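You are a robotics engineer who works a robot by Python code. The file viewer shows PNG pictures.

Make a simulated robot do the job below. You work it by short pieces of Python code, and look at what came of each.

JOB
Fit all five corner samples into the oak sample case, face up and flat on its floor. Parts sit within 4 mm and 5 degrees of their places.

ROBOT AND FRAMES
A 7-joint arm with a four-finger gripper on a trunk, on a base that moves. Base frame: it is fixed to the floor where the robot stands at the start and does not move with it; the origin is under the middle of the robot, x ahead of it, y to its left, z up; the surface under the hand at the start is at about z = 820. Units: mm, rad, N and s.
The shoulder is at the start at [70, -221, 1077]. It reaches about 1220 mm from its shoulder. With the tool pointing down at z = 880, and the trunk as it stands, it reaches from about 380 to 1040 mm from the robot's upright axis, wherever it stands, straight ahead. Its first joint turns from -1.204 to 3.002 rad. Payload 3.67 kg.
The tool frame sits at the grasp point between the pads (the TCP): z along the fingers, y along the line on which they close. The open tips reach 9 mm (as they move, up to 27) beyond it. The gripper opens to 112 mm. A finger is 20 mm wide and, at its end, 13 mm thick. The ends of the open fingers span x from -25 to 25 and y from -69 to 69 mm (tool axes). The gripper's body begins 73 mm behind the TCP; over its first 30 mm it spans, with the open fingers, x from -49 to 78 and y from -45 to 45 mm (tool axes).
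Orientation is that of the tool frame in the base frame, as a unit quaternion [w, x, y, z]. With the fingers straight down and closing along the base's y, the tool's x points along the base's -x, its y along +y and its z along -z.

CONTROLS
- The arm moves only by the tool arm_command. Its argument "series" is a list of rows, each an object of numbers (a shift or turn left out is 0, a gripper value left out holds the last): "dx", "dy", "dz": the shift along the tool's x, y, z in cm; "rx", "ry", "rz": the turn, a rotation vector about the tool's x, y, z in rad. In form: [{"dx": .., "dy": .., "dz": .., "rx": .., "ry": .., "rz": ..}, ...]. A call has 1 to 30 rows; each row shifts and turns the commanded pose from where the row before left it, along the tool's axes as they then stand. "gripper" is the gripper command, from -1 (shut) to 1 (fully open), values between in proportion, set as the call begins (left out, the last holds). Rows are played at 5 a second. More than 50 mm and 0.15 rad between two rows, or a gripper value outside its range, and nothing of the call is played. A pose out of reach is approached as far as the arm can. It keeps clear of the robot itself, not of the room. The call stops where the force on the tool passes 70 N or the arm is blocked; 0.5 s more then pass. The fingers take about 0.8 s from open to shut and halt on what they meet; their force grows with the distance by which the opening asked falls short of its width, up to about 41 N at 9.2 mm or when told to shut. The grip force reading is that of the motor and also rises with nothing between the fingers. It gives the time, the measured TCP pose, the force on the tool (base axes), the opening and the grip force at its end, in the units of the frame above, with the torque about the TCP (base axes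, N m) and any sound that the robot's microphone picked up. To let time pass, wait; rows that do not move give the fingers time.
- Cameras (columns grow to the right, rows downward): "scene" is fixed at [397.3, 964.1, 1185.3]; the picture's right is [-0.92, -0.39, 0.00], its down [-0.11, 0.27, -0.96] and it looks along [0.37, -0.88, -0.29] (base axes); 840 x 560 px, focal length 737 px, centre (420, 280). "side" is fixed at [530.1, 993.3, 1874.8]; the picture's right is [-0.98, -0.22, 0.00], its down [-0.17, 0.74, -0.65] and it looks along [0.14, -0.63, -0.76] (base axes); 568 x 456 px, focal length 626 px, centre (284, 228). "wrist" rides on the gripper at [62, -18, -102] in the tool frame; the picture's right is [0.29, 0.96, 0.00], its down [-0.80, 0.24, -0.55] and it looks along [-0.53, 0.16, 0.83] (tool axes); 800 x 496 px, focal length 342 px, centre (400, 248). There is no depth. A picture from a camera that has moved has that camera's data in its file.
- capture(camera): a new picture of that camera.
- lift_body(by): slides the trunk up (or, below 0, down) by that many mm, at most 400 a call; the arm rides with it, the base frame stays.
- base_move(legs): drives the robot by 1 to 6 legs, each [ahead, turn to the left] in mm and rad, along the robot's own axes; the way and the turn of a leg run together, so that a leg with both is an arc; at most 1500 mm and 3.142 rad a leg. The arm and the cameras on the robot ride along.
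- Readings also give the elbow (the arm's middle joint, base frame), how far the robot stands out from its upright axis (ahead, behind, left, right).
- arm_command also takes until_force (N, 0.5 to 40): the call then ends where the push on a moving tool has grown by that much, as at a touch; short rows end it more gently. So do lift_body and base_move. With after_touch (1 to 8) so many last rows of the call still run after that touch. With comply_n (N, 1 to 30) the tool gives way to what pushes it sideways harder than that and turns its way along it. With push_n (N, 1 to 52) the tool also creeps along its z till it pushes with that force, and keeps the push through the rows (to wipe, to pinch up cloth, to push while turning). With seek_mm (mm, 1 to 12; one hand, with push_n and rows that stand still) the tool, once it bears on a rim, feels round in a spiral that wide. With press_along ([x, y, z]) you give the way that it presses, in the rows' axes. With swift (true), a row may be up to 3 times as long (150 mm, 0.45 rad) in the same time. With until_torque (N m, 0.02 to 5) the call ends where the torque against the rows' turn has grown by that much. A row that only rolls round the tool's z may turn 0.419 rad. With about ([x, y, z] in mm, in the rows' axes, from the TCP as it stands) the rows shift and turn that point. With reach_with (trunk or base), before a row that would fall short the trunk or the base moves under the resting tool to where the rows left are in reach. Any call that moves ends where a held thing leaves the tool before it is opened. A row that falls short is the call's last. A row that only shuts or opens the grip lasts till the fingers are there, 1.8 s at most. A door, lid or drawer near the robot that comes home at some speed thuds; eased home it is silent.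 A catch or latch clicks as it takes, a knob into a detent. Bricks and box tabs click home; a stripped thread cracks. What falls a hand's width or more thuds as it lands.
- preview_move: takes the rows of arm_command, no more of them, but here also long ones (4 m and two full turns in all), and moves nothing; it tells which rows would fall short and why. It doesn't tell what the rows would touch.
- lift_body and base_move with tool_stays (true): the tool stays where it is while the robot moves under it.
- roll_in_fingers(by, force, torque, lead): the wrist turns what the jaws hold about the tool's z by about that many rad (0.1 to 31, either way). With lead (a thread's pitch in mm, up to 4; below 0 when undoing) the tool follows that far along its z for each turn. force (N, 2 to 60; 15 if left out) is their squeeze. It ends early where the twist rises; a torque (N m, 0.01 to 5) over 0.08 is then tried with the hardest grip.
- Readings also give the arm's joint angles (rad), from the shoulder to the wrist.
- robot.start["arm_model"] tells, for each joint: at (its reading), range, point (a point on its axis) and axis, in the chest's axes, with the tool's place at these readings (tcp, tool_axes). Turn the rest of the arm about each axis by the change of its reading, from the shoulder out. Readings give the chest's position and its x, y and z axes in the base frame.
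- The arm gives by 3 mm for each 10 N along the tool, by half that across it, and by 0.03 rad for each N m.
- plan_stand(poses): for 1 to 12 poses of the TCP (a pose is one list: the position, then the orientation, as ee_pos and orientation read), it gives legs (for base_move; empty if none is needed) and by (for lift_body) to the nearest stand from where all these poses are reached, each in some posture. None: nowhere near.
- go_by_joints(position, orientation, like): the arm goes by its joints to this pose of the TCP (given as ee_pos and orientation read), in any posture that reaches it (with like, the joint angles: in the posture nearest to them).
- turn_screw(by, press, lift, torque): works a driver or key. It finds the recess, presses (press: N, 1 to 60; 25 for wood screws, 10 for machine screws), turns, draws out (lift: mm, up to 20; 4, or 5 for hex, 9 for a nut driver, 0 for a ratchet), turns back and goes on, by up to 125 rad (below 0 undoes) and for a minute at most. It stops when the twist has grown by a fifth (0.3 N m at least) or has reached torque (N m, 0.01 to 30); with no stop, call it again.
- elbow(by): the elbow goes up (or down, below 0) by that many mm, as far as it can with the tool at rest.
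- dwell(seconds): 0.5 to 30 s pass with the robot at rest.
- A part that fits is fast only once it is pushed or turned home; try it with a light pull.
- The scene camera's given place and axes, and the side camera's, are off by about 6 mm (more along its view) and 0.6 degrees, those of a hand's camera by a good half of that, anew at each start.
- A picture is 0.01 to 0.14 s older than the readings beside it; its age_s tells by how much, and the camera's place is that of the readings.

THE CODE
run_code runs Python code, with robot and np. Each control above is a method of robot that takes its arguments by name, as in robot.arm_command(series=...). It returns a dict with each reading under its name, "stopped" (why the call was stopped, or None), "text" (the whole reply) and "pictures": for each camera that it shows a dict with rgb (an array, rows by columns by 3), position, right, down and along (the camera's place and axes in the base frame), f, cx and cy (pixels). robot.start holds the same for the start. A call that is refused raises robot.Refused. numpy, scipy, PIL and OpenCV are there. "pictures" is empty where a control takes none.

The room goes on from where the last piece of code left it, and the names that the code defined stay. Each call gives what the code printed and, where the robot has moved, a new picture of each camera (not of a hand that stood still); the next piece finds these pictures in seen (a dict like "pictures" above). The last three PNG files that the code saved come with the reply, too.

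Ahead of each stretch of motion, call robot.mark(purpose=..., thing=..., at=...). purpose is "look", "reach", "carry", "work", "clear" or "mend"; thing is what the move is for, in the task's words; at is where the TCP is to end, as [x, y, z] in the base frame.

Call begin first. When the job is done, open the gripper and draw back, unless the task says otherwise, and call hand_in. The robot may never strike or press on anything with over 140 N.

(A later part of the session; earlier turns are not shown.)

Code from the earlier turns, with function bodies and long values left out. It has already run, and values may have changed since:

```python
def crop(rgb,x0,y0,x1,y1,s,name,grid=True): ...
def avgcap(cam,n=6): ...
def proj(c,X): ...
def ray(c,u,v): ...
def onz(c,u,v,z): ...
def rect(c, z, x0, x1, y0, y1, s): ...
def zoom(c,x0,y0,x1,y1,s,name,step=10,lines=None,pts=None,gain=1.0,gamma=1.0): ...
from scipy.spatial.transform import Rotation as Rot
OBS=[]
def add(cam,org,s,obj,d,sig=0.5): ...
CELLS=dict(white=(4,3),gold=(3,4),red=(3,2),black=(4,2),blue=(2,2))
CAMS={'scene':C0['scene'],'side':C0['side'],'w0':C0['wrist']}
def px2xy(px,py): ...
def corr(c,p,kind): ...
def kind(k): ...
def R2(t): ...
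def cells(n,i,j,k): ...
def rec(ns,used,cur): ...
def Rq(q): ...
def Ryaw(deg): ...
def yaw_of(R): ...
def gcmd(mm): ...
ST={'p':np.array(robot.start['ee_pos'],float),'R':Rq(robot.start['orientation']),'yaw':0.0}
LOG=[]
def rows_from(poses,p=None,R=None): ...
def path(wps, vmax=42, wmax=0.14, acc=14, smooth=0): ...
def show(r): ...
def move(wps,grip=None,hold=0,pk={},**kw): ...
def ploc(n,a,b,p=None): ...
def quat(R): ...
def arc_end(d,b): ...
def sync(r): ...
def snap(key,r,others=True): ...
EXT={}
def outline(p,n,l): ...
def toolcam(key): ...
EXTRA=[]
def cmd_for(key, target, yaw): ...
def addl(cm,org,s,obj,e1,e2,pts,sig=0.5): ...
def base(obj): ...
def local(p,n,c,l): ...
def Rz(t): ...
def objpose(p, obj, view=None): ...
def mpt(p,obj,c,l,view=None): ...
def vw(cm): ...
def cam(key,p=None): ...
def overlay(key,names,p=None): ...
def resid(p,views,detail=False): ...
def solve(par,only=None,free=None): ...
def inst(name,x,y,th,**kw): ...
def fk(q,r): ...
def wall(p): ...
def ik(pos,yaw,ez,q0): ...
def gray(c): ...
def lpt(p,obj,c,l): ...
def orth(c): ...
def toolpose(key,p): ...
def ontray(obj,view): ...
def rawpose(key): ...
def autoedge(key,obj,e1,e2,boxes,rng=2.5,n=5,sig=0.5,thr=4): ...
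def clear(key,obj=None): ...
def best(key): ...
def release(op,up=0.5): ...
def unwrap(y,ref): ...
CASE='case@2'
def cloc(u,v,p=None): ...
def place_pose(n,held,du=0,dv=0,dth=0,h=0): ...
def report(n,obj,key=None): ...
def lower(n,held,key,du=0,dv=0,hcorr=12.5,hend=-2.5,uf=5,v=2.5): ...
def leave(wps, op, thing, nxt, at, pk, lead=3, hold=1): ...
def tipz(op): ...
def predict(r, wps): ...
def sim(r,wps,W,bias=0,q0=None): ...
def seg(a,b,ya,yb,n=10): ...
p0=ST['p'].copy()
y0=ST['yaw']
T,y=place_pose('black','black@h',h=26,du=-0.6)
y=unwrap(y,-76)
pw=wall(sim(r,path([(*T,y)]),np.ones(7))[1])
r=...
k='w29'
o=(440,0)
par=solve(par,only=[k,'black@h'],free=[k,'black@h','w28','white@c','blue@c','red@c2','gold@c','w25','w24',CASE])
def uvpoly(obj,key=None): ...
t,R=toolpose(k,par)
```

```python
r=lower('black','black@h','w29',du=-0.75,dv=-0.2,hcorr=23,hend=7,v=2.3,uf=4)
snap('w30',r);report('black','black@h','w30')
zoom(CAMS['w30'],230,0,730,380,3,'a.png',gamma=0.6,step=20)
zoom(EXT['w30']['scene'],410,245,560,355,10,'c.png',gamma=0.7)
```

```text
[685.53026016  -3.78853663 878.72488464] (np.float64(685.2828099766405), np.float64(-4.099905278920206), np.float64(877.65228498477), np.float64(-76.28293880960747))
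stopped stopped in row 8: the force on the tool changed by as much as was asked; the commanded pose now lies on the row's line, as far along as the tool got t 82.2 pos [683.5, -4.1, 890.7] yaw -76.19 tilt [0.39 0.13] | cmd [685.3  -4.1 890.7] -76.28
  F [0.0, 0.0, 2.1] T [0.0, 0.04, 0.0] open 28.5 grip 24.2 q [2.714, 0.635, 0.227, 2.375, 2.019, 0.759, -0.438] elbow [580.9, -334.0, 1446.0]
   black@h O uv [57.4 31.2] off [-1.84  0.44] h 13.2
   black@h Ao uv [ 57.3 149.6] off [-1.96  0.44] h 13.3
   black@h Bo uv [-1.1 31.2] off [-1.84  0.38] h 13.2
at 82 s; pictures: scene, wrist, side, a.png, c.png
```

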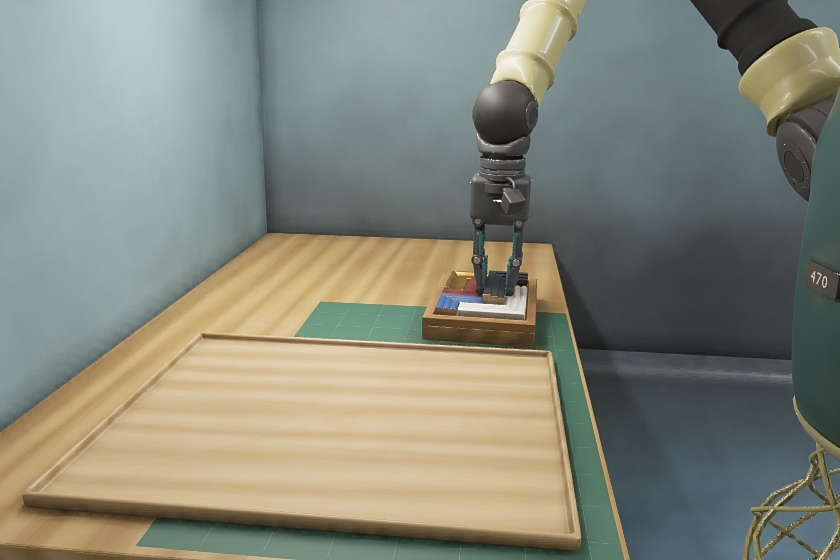

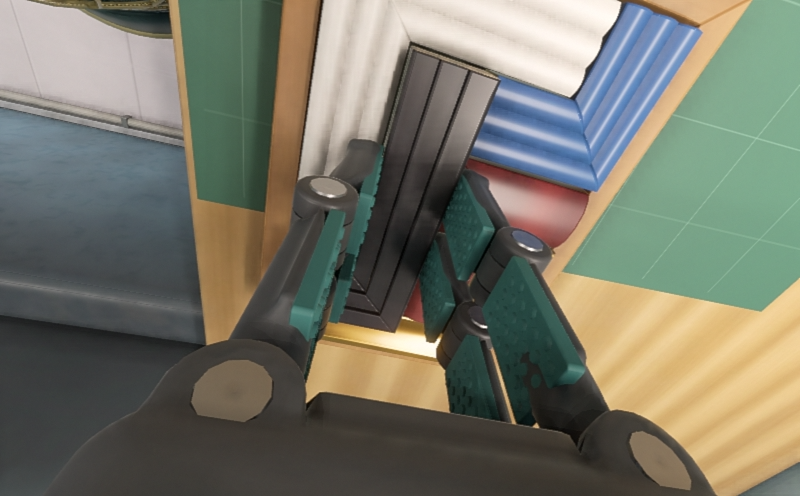

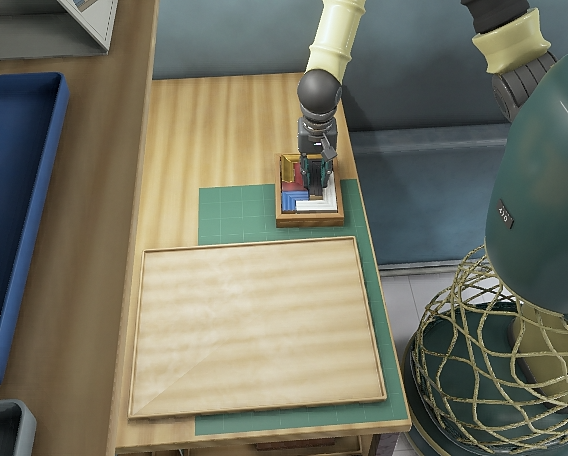

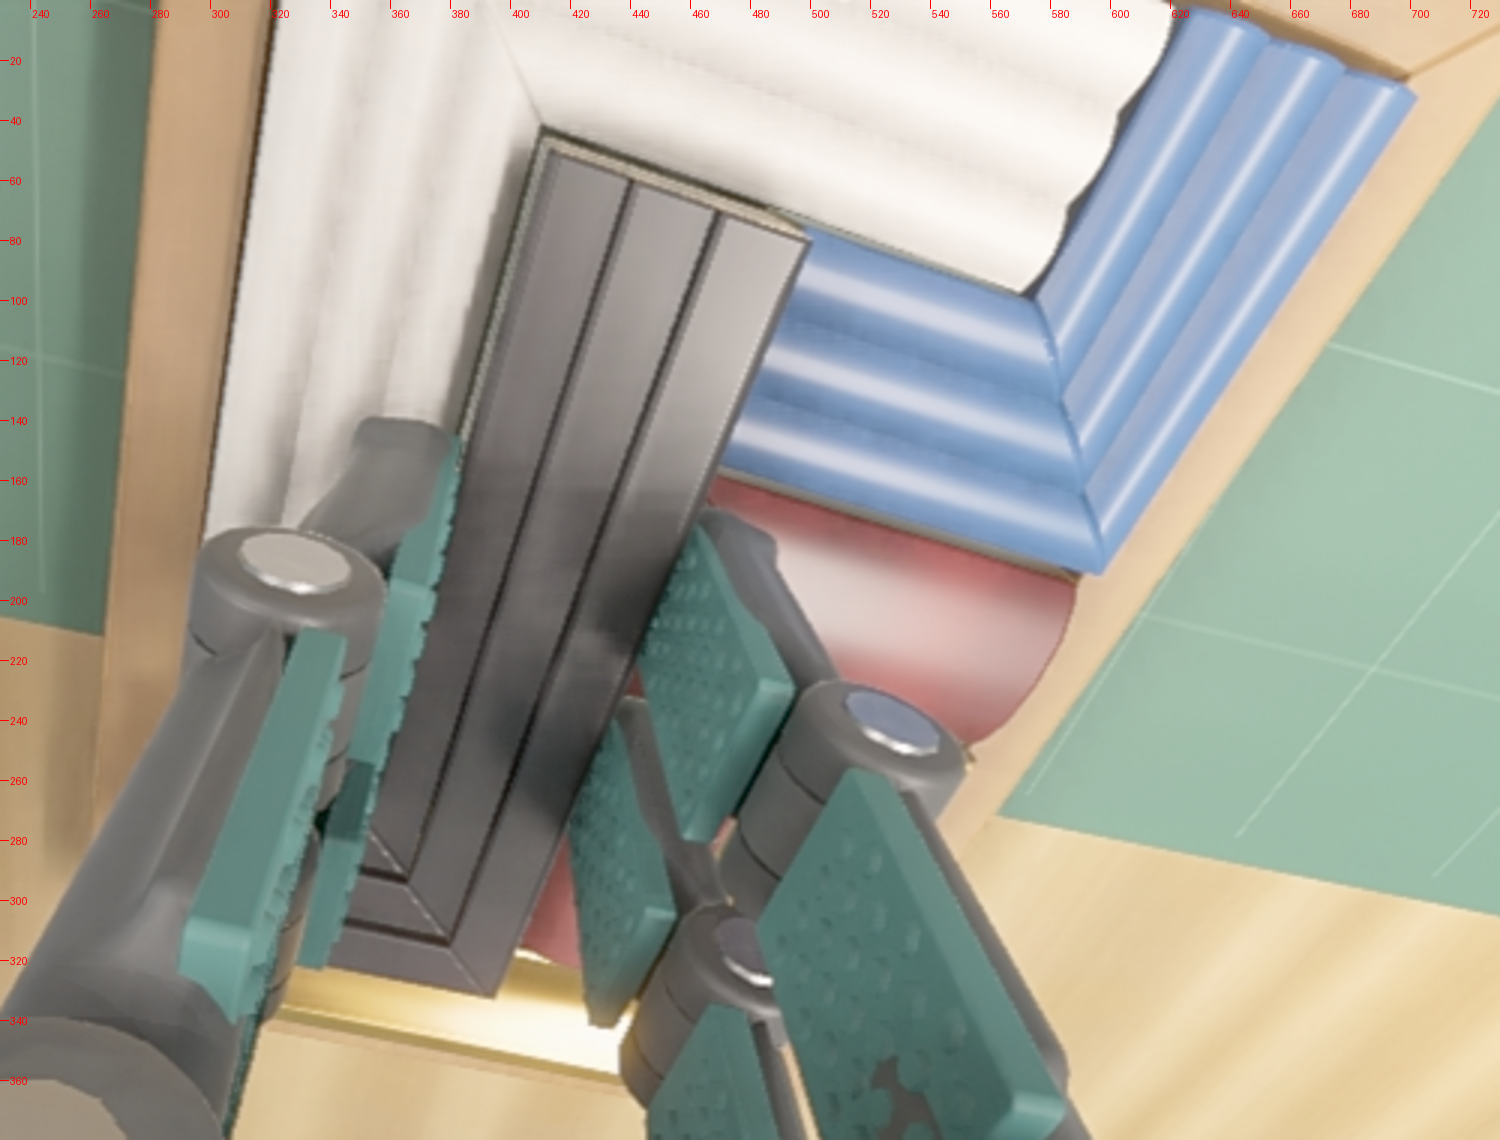

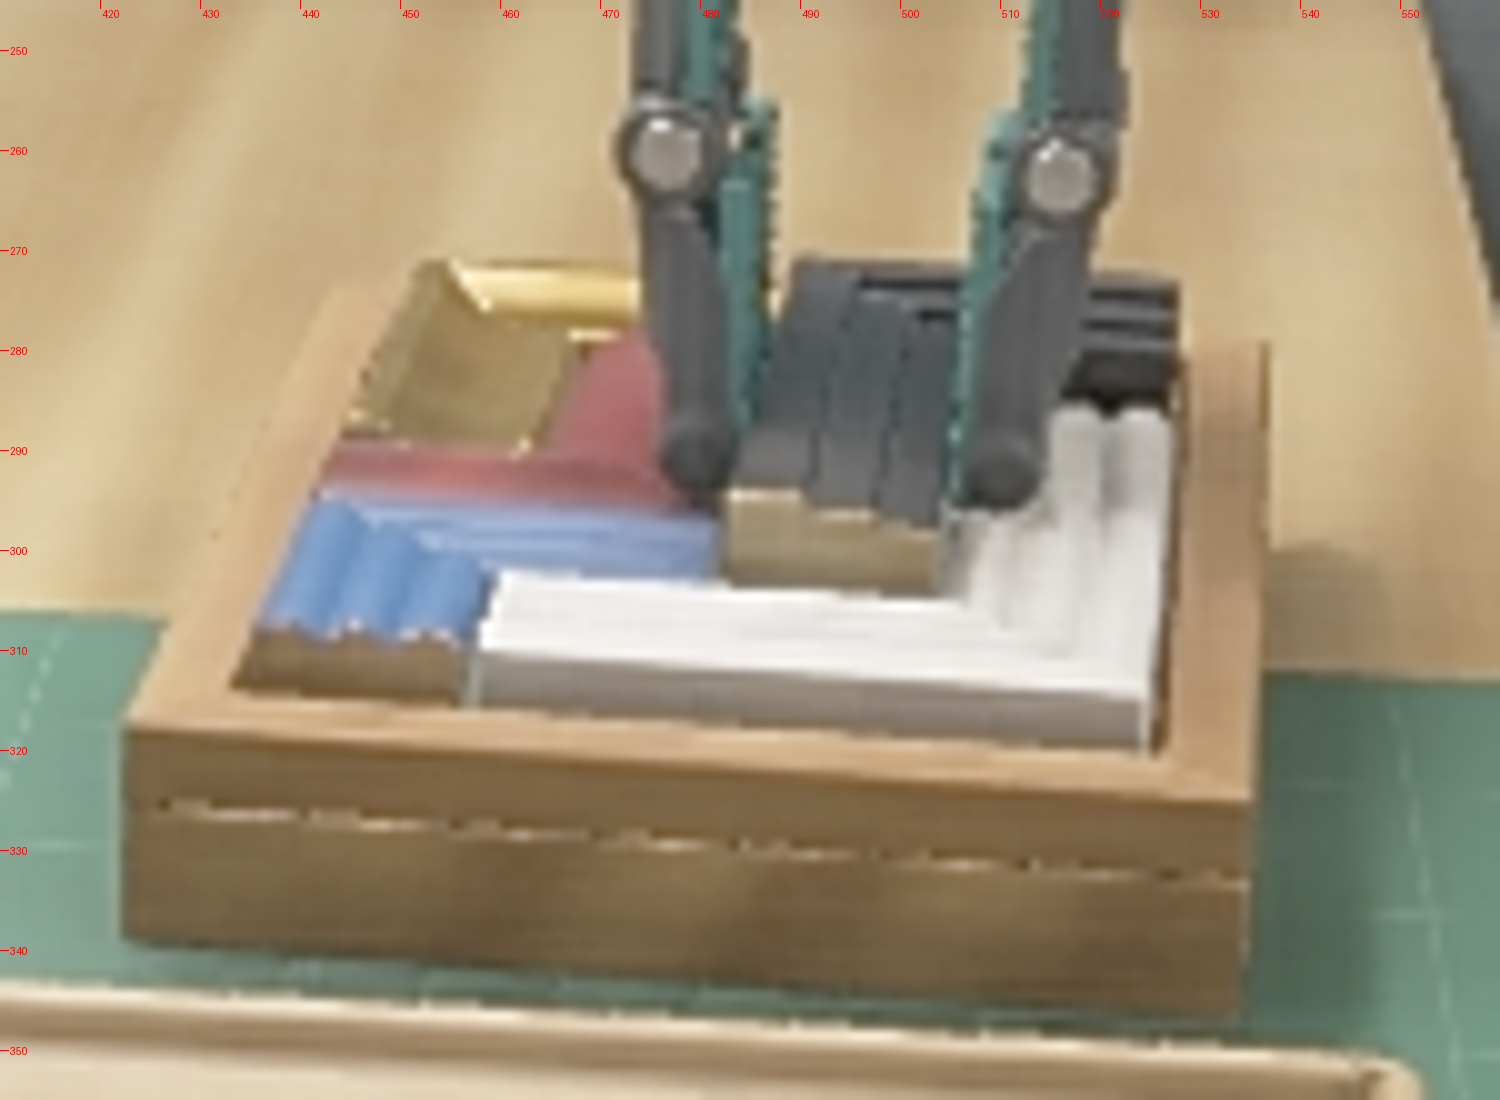

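```python
k='w30';o=(230,0)
add(k,o,3,'white@c',dict(I_t=(541,123),Bi_t=(1024,291)),0.8)
add(k,o,3,'blue@c',dict(I_t=(1037,298),O_t=(1104,574),Ao_t=(1418,97)),0.8);add(k,o,3,CASE,dict(pp_it=(1410,76)),0.8)
par=solve(par,only=[k],free=[k])
autoedge(k,CASE,'pp_ot','pm_ot',[(565,5,760,265)],rng=3)
autoedge(k,CASE,'mp_ot','mm_ot',[(250,5,300,205)],rng=3)
par=solve(par,only=[k],free=[k]);print(uvpoly('black@h',k).round(1).tolist());report('black','black@h',k)
t,R=toolpose(k,par);print(t-ST['p'],'tips',t[2]-tipz(28.5)-par['case.zf'])
```

```text
rms 0.79
w30: tx=0.53±0.26 ty=-0.54±0.15 tz=-0.04±0.35 rx=-0.00±0.07 ry=-0.00±0.07 rz=-0.05±0.08 
wrist cam in tool [ 63.63 -20.09 -99.66]
    pp_ot pm_ot [1.0, 0.9, 0.9, 1.0, 0.9]
    mp_ot mm_ot [1.2, 1.0, 1.2, 1.4, 1.4]
rms 0.79
w30: tx=0.92±0.13 ty=-0.53±0.14 tz=-0.12±0.16 rx=-0.00±0.07 ry=-0.04±0.08 rz=0.01±0.06 
wrist cam in tool [ 63.63 -20.09 -99.66]
[[58.2, 30.5], [58.0, 148.9], [29.6, 148.8], [29.7, 58.9], [-0.3, 58.8], [-0.3, 30.4]]
   black@h O uv [58.2 30.5] off [-1.04 -0.31] h 13.1
   black@h Ao uv [ 58.  148.9] off [-1.17 -0.31] h 13.2
   black@h Bo uv [-0.3 30.4] off [-1.04 -0.37] h 13.1
[-0.32191332  0.04681896  0.97802981] tips 23.463494463567827
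at 82 s; pictures: none, as the robot has not moved
```

```python
p0=ST['p'].copy()
robot.mark(purpose='clear',thing='black corner sample',at=[float(a) for a in p0])
r=robot.arm_command(series=[dict(dz=-0.03),dict(),dict()],gripper=gcmd(33));LOG.append(r);ST['p'][2]+=0.3;show(r);print(r['text'])
snap('w31',r)
zoom(CAMS['w31'],230,0,730,380,3,'a.png',gamma=0.6,step=20)
zoom(EXT['w31']['scene'],410,245,560,355,10,'c.png',gamma=0.7)
```

```text
stopped None t 83.2 pos [683.6, -4.0, 891.0] yaw -76.19 tilt [0.23 0.11] | cmd [685.3  -4.1 891. ] -76.28
  F [0.3, 0.4, 1.1] T [0.01, -0.04, -0.01] open 32.9 grip 0.1 q [2.714, 0.635, 0.229, 2.375, 2.021, 0.761, -0.438] elbow [580.9, -334.0, 1446.0]
time: 83.2
ee_pos: [683.6, -4.0, 891.0]
orientation: [0.001, 0.617, 0.787, 0.002]
ft_force: [0.3, 0.4, 1.1]
mean force: [0.05, 0.24, 0.24]
torque: [0.01, -0.04, -0.01]
opening: 32.9
finger_force: 0.1
joint angles: [2.714, 0.635, 0.229, 2.375, 2.021, 0.761, -0.438]
elbow: [580.9, -334.0, 1446.0]
joints allow a turn about the tool's z of: [4.189, -2.618]
trunk travel left (down, up): [-527.0, 313.0]
robot x, y, heading: [107.5, 25.7, 0.436]
stands out: [578.0, 280.0, 300.0, 616.0]
chest position: [108.8, 24.0, 1077.9]
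chest axes: [[0.9065, 0.4221, -0.0001], [-0.4221, 0.9065, 0.0004], [0.0003, -0.0004, 1.0]]
stops so far: 2
at 83 s; pictures: scene, wrist, side, a.png, c.png
```

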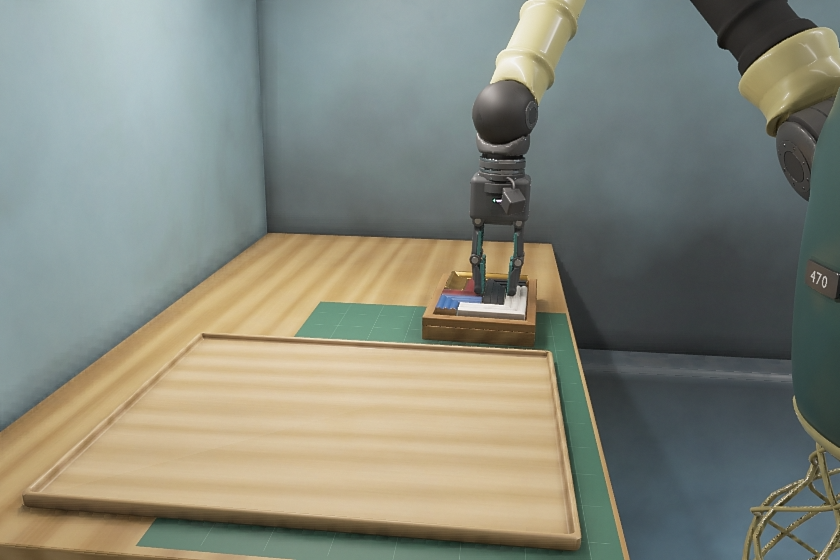

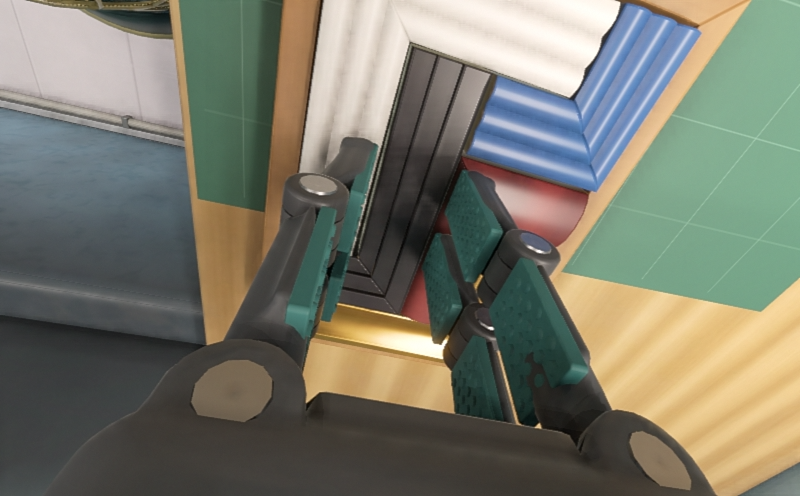

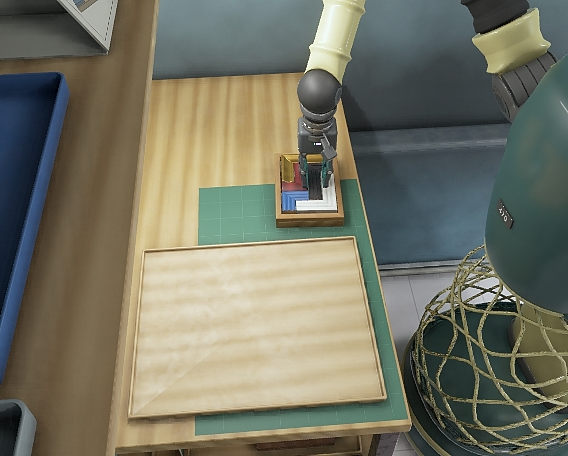

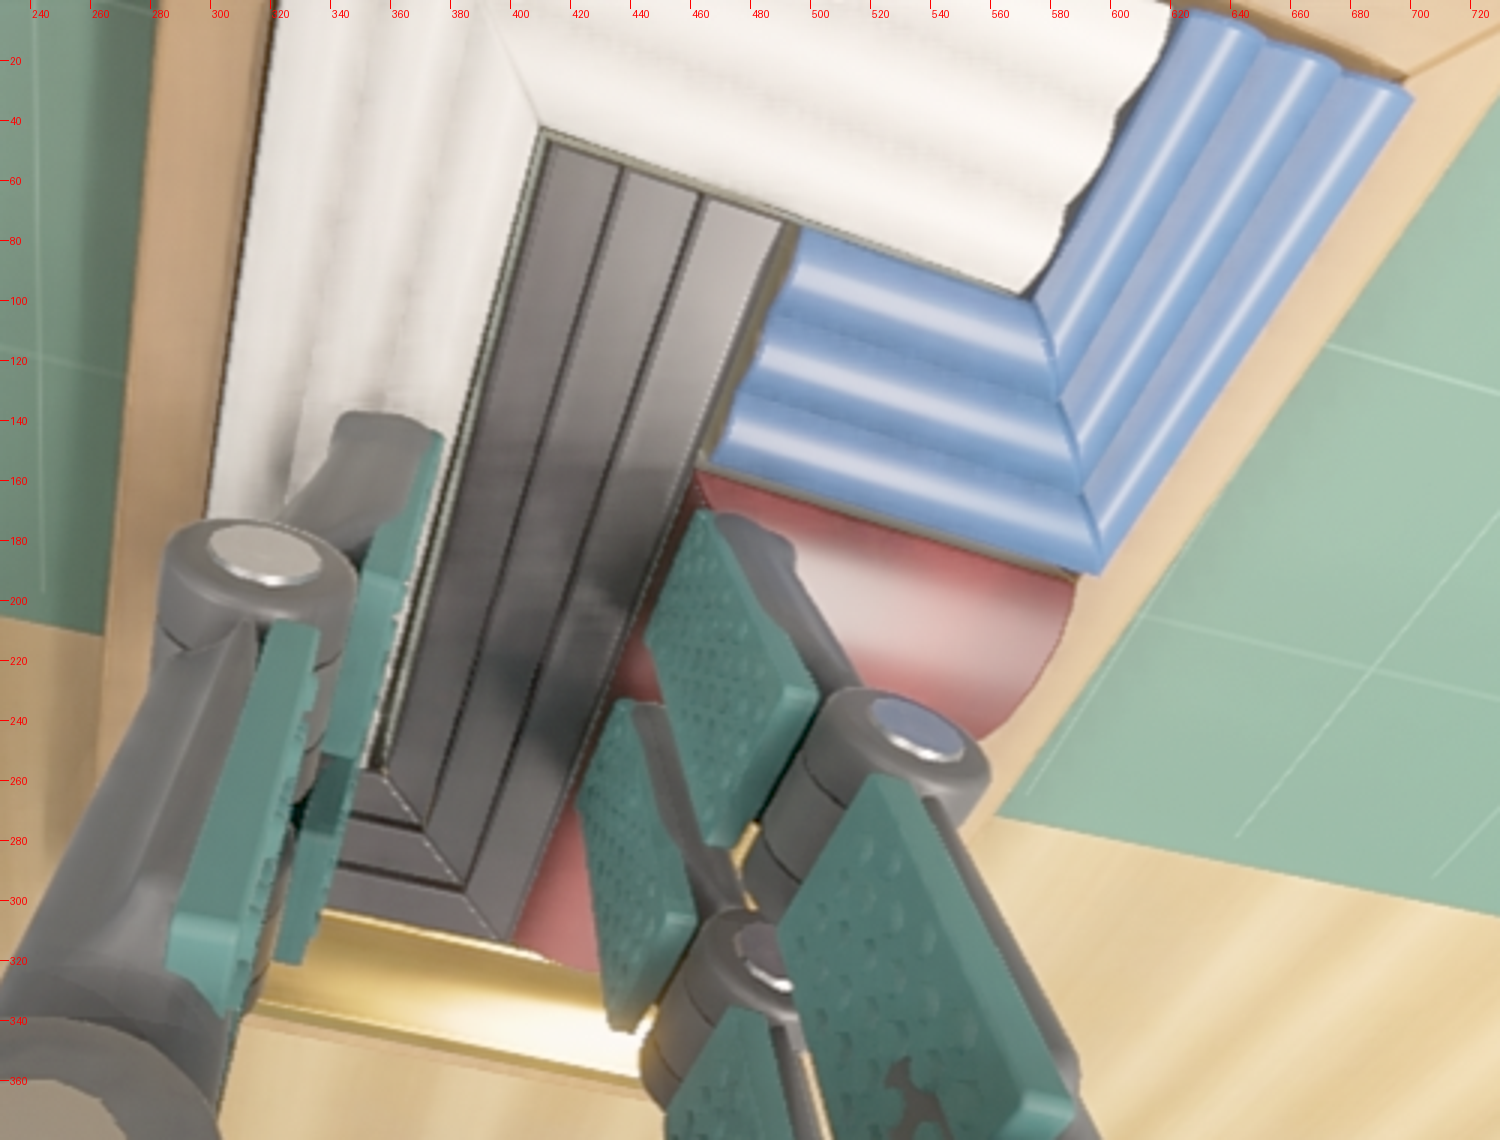

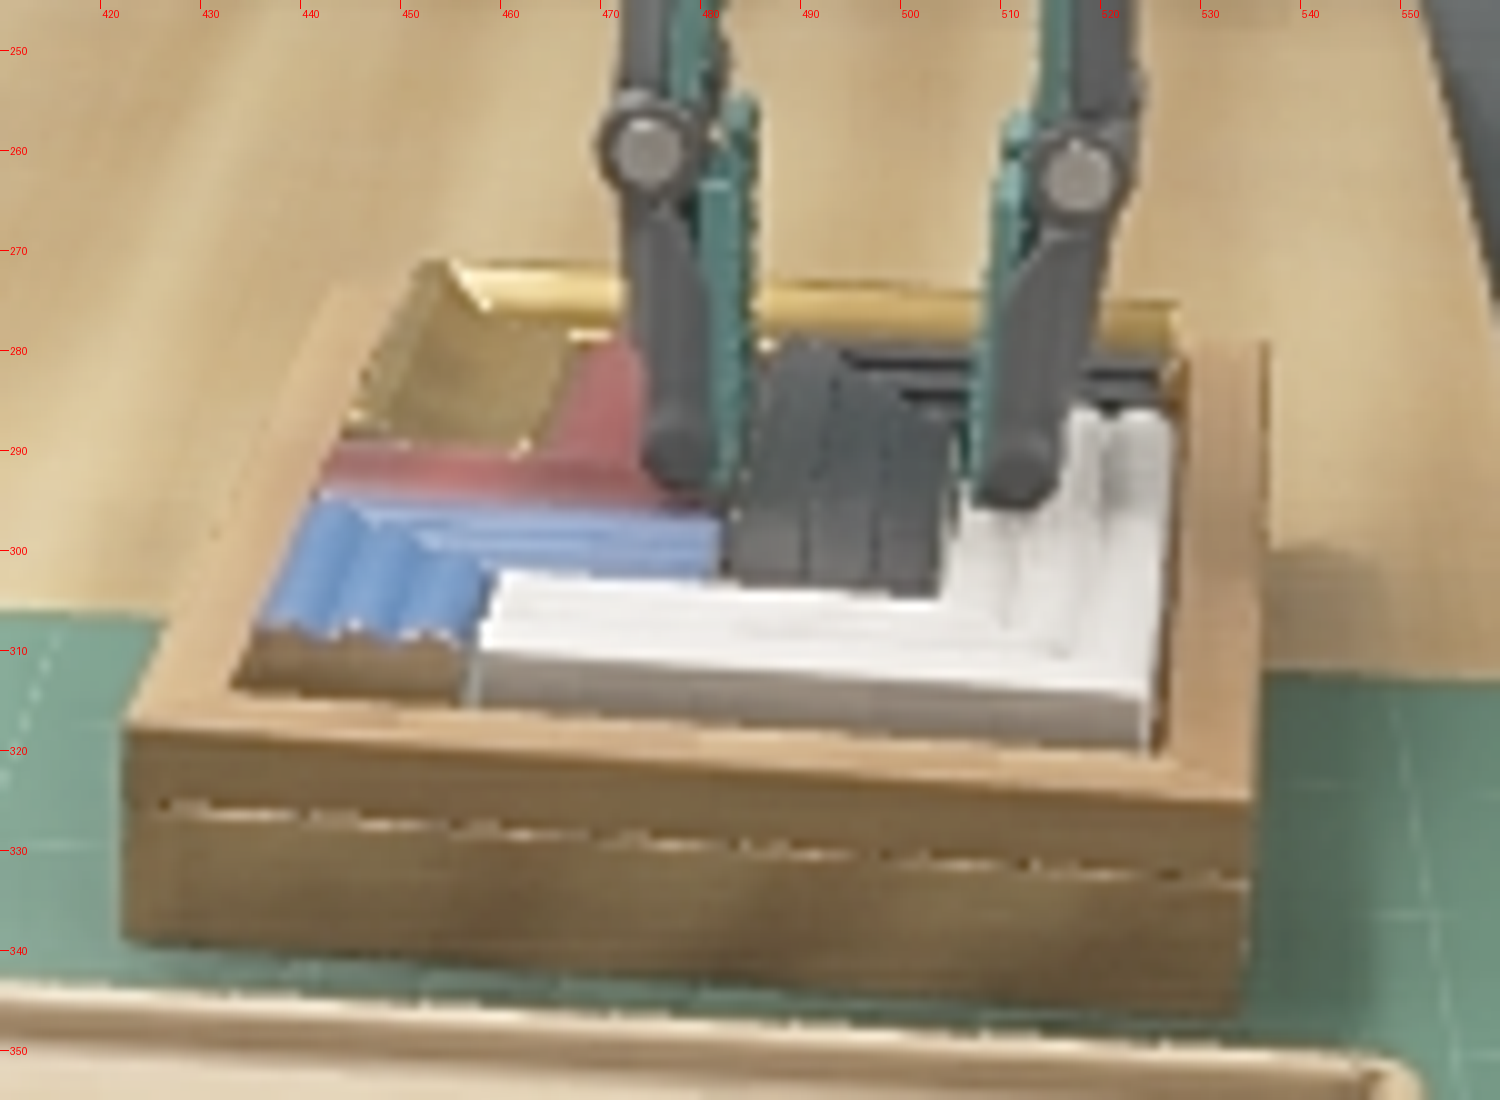

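```python
p0=ST['p'].copy()
robot.mark(purpose='clear',thing='oak sample case',at=[655.,85.,1000.])
r=move([(p0[0],p0[1],935,ST['yaw']),(655,85,1000,ST['yaw'])],grip=1.0,pk=dict(smooth=25,vmax=35));print('wall',wall(r['elbow']))
snap('w32',r)
zoom(CAMS['w32'],280,100,560,350,6,'a.png',gamma=0.65,step=20)
zoom(EXT['w32']['scene'],410,255,560,355,10,'b.png',gamma=0.7)
```

```text
stopped None t 85.0 pos [652.5, 87.5, 1001.5] yaw -76.19 tilt [0.23 0.11] | cmd [ 655.   85. 1000.] -76.28
  F [0.2, 0.8, -0.3] T [-0.02, 0.01, 0.03] open 112.0 grip 0.1 q [2.779, 0.545, 0.487, 2.3, 2.299, 0.929, -0.436] elbow [546.7, -300.0, 1489.9]
wall 231.4296
at 85 s; pictures: scene, wrist, side, a.png, b.png
```

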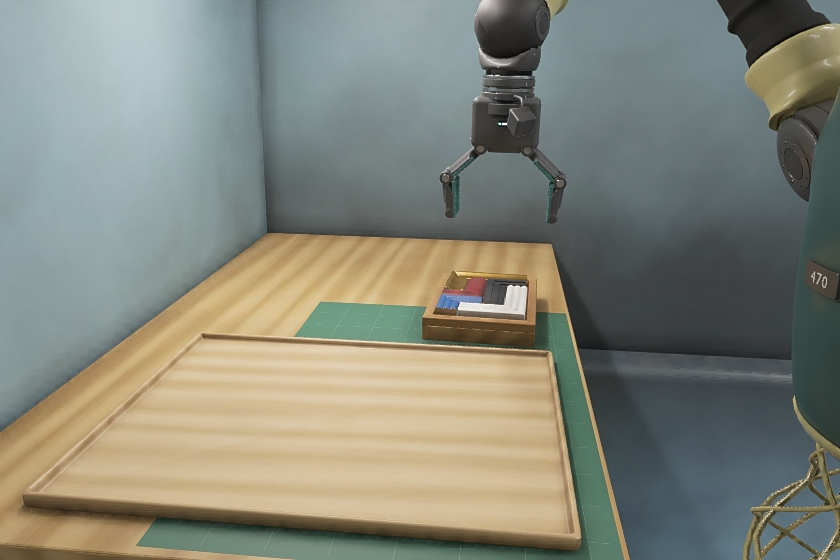

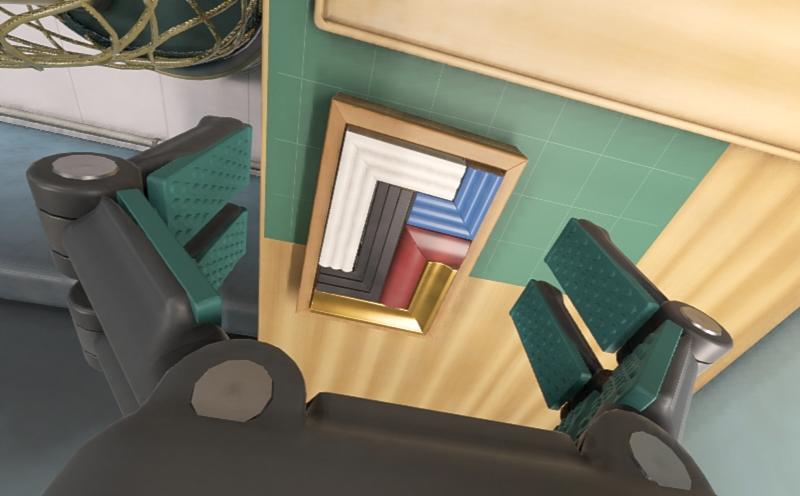

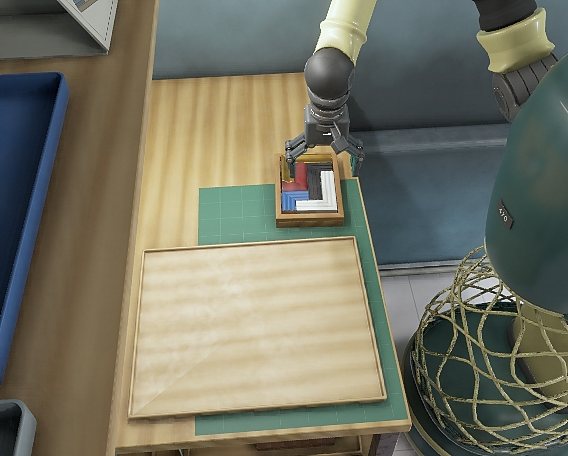

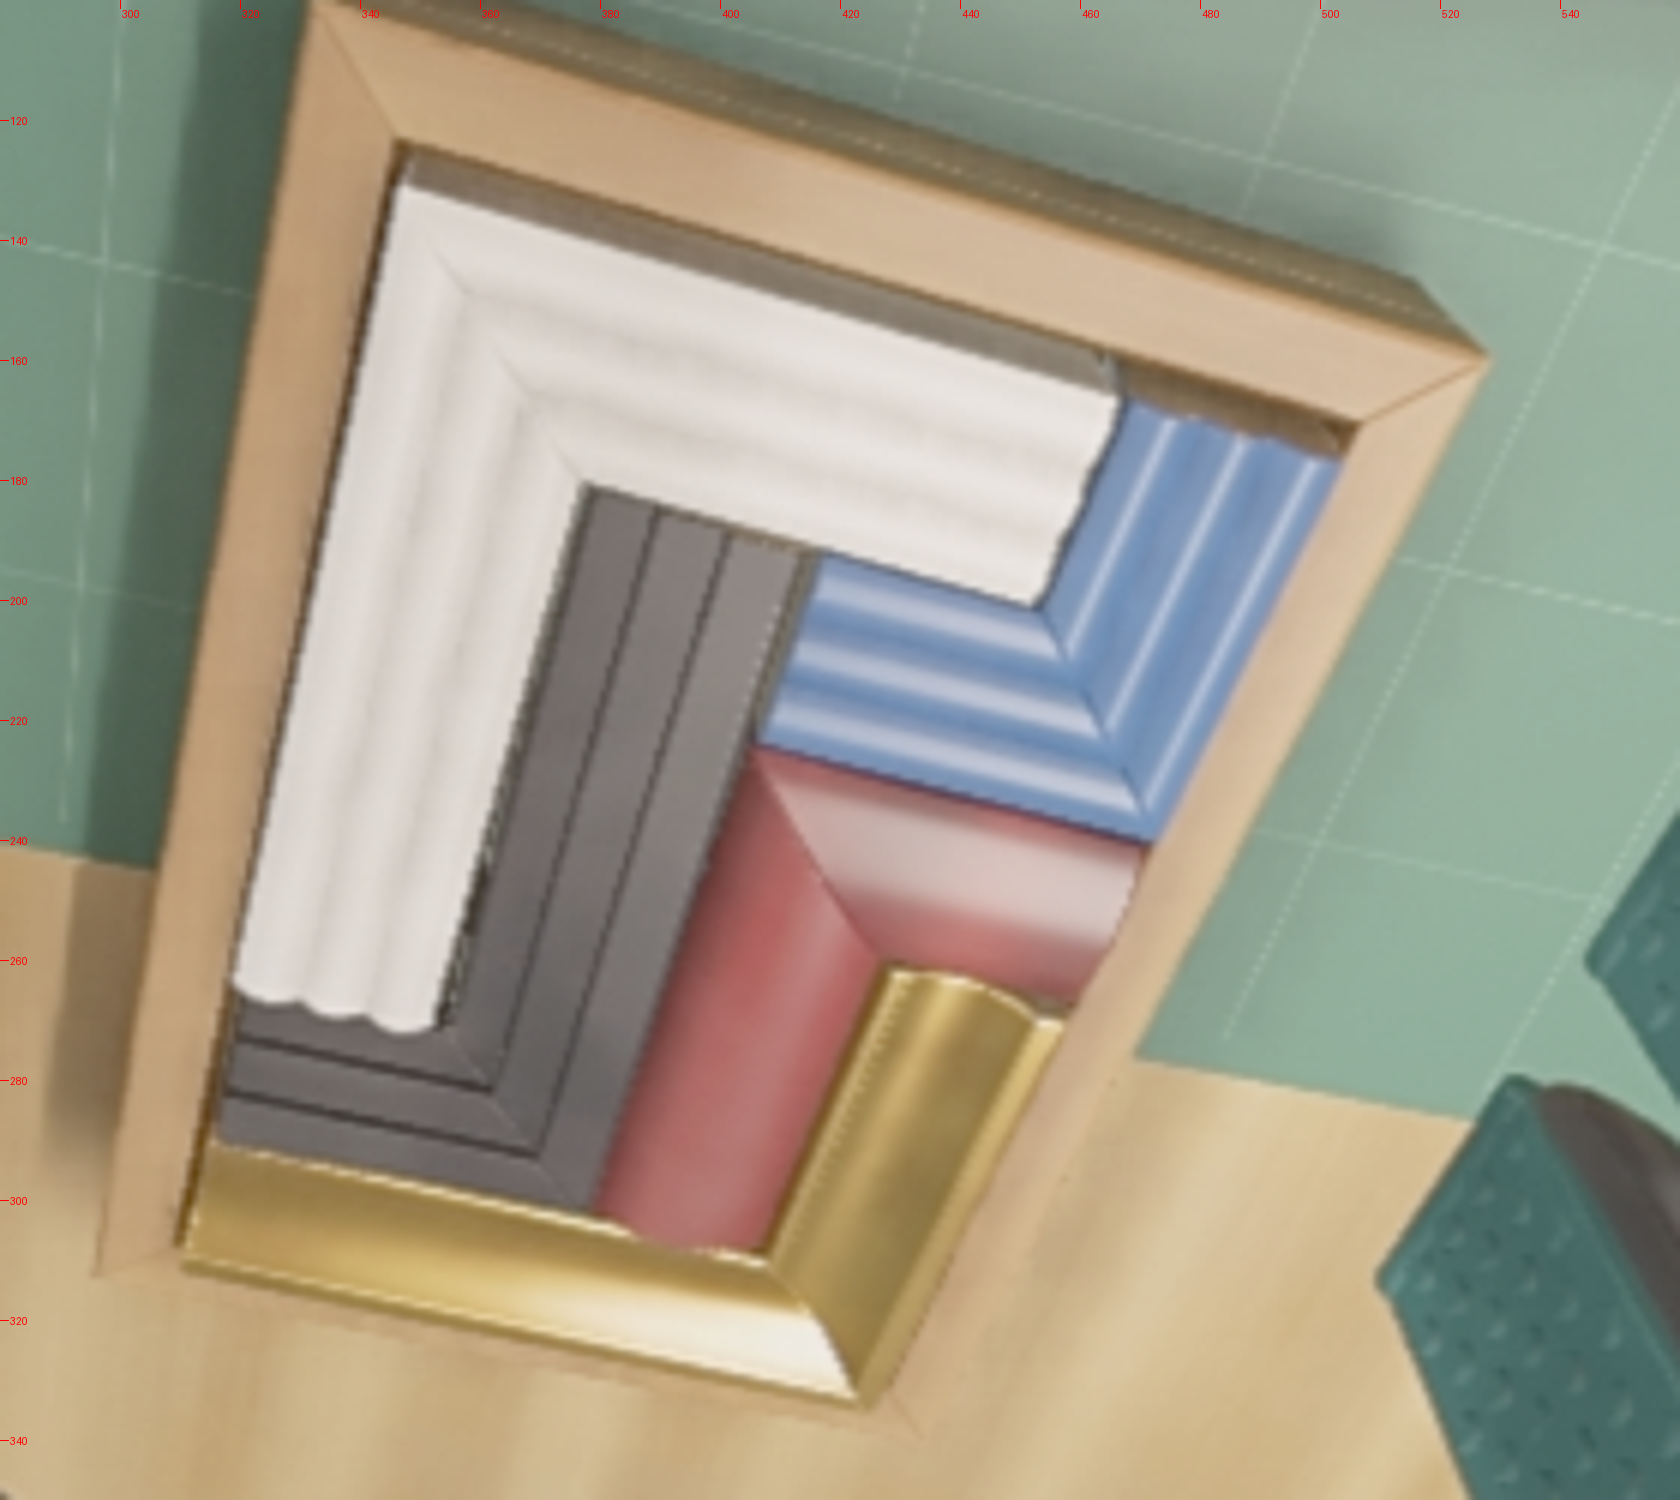

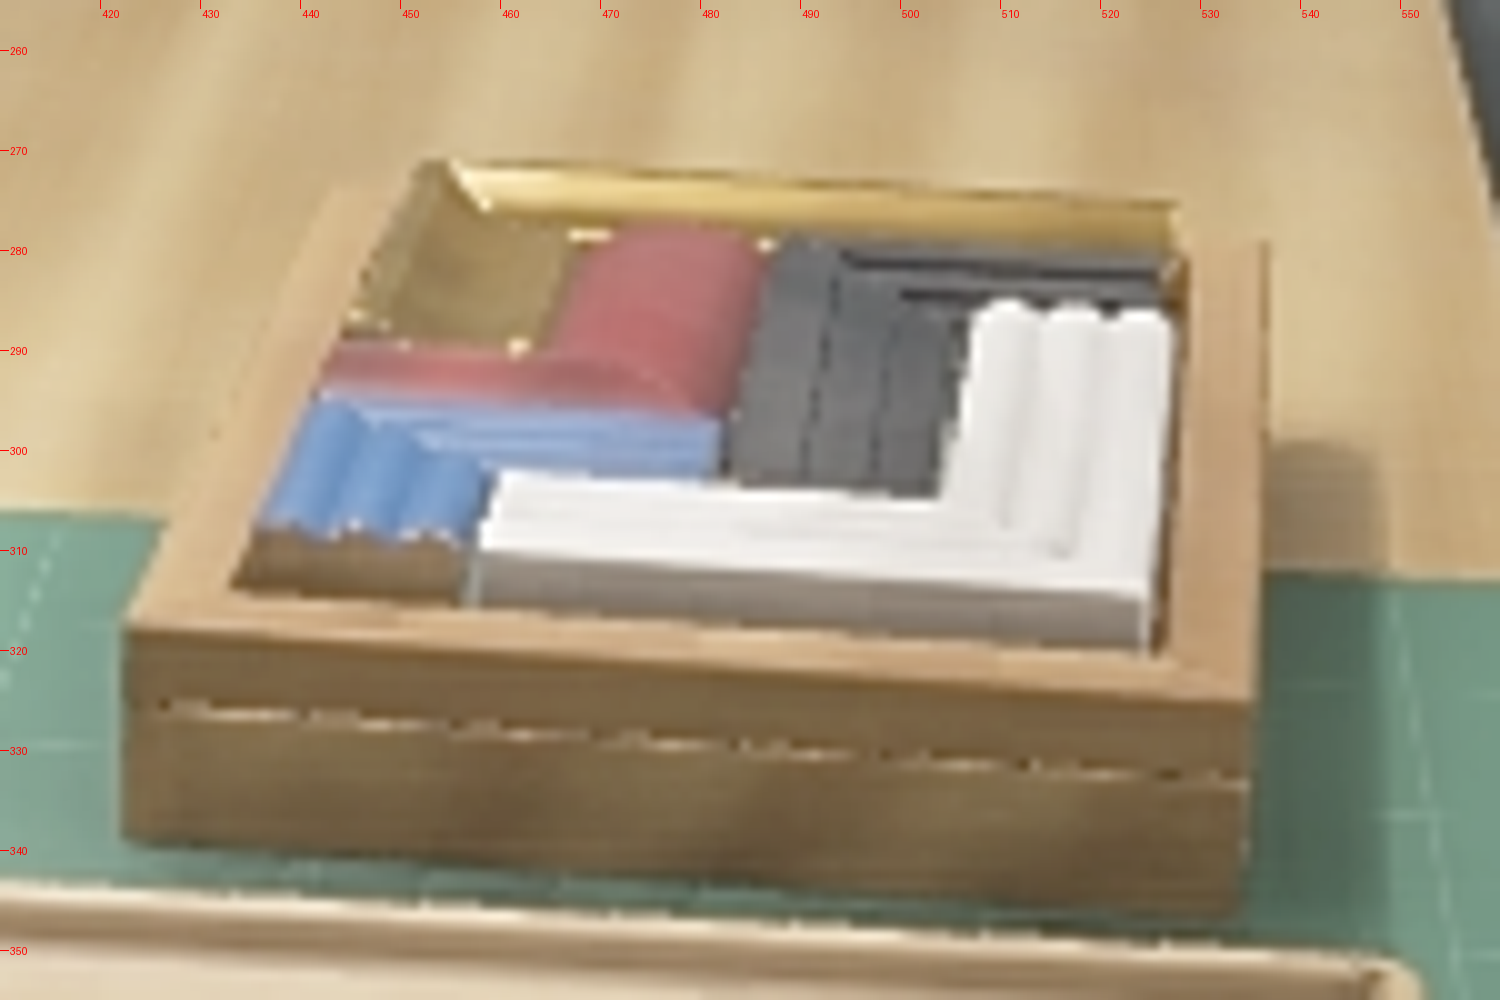

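```python
_op=objpose
def objpose(p,obj,view=None):
    if obj.endswith('@f'):
        return np.array([p[obj+'.x'],p[obj+'.y'],p['case.zf']+p[obj+'.z']]),Rz(p[obj+'.th'])@Rot.from_rotvec([p[obj+'.rx'],p[obj+'.ry'],0]).as_matrix()
    return _op(p,obj,view)
g=cloc(58.5,30.5);inst('black@c',g[0],g[1],104)
for n,s in dict(gold='gold@c',white='white@c',blue='blue@c',red='red@c2',black='black@c').items(): inst(n+'@f',par[s+'.x'],par[s+'.y'],np.degrees(par[s+'.th']),z=0.,rx=0.,ry=0.)
k='w32';o=(280,100)
add(k,o,6,CASE,dict(pp_ot=(1492,357),pp_ob=(1413,277),pp_it=(1362,422),mp_it=(396,138),mm_ot=(92,1277)),0.6)
add(k,o,6,'white@f',dict(O_t=(398,184),Bo_t=(1120,397),Bi_t=(1035,606),I_t=(582,481),Ao_t=(230,987),Ai_t=(440,1027)),0.6)
add(k,o,6,'blue@f',dict(Ao_t=(1345,460),Ai_t=(1128,398),O_t=(1156,843),Bo_t=(756,741),Bi_t=(823,552)),0.6)
add(k,o,6,'gold@f',dict(Ao_t=(1070,1018),Ai_t=(887,962),O_t=(873,1413),Bo_t=(181,1270)),0.7)
add(k,o,6,'red@f',dict(O_t=(751,748),Bo_t=(1146,848),I_t=(884,958)),0.8)
add(k,o,6,'black@f',dict(Ai_t=(590,486),Ao_t=(803,549),O_t=(595,1216),Bo_t=(213,1140),I_t=(444,1030)),0.6)
k='w31';o=(230,0)
add(k,o,3,CASE,dict(pp_it=(1407,76)),0.8);add(k,o,3,'white@c',dict(I_t=(540,123),Bi_t=(1022,292)),0.8);add(k,o,3,'blue@c',dict(I_t=(1035,299),O_t=(1102,574),Ao_t=(1415,97)),0.8)
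par=solve(par,only=['x'],free=['w31'])
autoedge(k,CASE,'pp_ot','pm_ot',[(565,5,760,265)],rng=3);autoedge(k,CASE,'mp_ot','mm_ot',[(250,5,300,205)],rng=3)
add(k,o,3,'black@f',dict(Ai_t=(547,138),Ao_t=(787,222),O_t=(512,944),I_t=(384,768)),0.7)
add(k,o,3,'white@f',dict(I_t=(540,123),Bi_t=(1022,292)),0.8);add(k,o,3,'blue@f',dict(I_t=(1035,299),O_t=(1102,574),Ao_t=(1415,97),Bo_t=(706,458)),0.8);add(k,o,3,'red@f',dict(O_t=(696,468),Bo_t=(1076,583)),0.8)
for src,dst,views in [('red@c2','red@f',['w25']),('gold@c','gold@f',['w14','w18','w22','w25']),('white@c','white@f',['w25','w29']),('blue@c','blue@f',['w25'])]:
    OBS+= [(a[0],dst,*a[2:]) for a in OBS if a[1]==src and a[0] in views]
s='scene:w32';o=(410,255)
add(s,o,10,'white@f',dict(O_t=(1150,598),Bo_t=(481,550)));add(s,o,10,'blue@f',dict(Ao_t=(249,535),Ai_t=(463,545)));add(s,o,10,'gold@f',dict(Bo_t=(1180,203),O_t=(420,160)));add(s,o,10,'black@f',dict(O_t=(783,234),Bo_t=(1164,252)))
par=solve(par,only=[n+'@f' for n in CELLS],free=['w31','w32']+[n+'@f' for n in CELLS])
for n in CELLS: report(n,n+'@f')
```

```text
rms 0.89
wrist cam in tool [ 63.63 -20.09 -99.66]
    pp_ot pm_ot [1.0, 0.9, 0.8, 1.0, 0.8]
    mp_ot mm_ot [1.1, 0.9, 1.1, 1.3, 1.4]
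rms 0.79
black@f: x=715.34±0.41 y=-58.57±0.35 th=104.73±0.19 z=0.19±0.47 rx=0.46±0.89 ry=0.12±0.48 
blue@f: x=751.73±0.24 y=43.18±0.22 th=104.19±0.20 z=0.41±0.44 rx=-0.60±0.56 ry=0.00±0.45 
gold@f: x=779.63±0.19 y=-74.06±0.19 th=103.82±0.13 z=0.40±0.37 rx=0.18±0.26 ry=0.16±0.30 
red@f: x=695.04±0.23 y=26.66±0.20 th=-76.56±0.18 z=0.29±0.45 rx=0.12±0.57 ry=0.02±0.62 
white@f: x=621.71±0.20 y=70.80±0.22 th=-76.26±0.14 z=-0.09±0.72 rx=0.10±0.47 ry=-0.40±0.36 
wrist cam in tool [ 63.63 -20.09 -99.66]
   white@f O uv [  0.3 179.1] off [-0.32 -0.26] h -0.1
   white@f Ao uv [-0.1 60.4] off [-0.78 -0.26] h 0.7
   white@f Bo uv [ 89.1 178.8] off [-0.32 -0.6 ] h 0.1
   gold@f O uv [118.6   0.4] off [-0.61 -0.36] h 0.4
   gold@f Ao uv [118.8  89. ] off [-0.39 -0.36] h 0.2
   gold@f Bo uv [0.1 0.7] off [-0.61 -0.07] h 0.8
   red@f O uv [ 60.8 118.6] off [ 0.08 -0.68] h 0.3
   red@f Ao uv [60.  30.1] off [-0.72 -0.68] h 0.3
   red@f Bo uv [119.2 118. ] off [ 0.08 -1.21] h 0.4
   black@f O uv [60. 31.] off [0.74 0.18] h 0.2
   black@f Ao uv [ 58.4 149.3] off [-0.83  0.17] h -0.0
   black@f Bo uv [ 1.5 30.2] off [ 0.75 -0.6 ] h 0.7
   blue@f O uv [119.8 120.9] off [0.56 0.2 ] h 0.4
   blue@f Ao uv [119.6 179.5] off [0.33 0.2 ] h 0.4
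   blue@f Bo uv [ 61.3 120.7] off [ 0.56 -0.04] h -0.2
at 85 s; pictures: none, as the robot has not moved
```

Request:
hand_in()

```text
Handed in.
```

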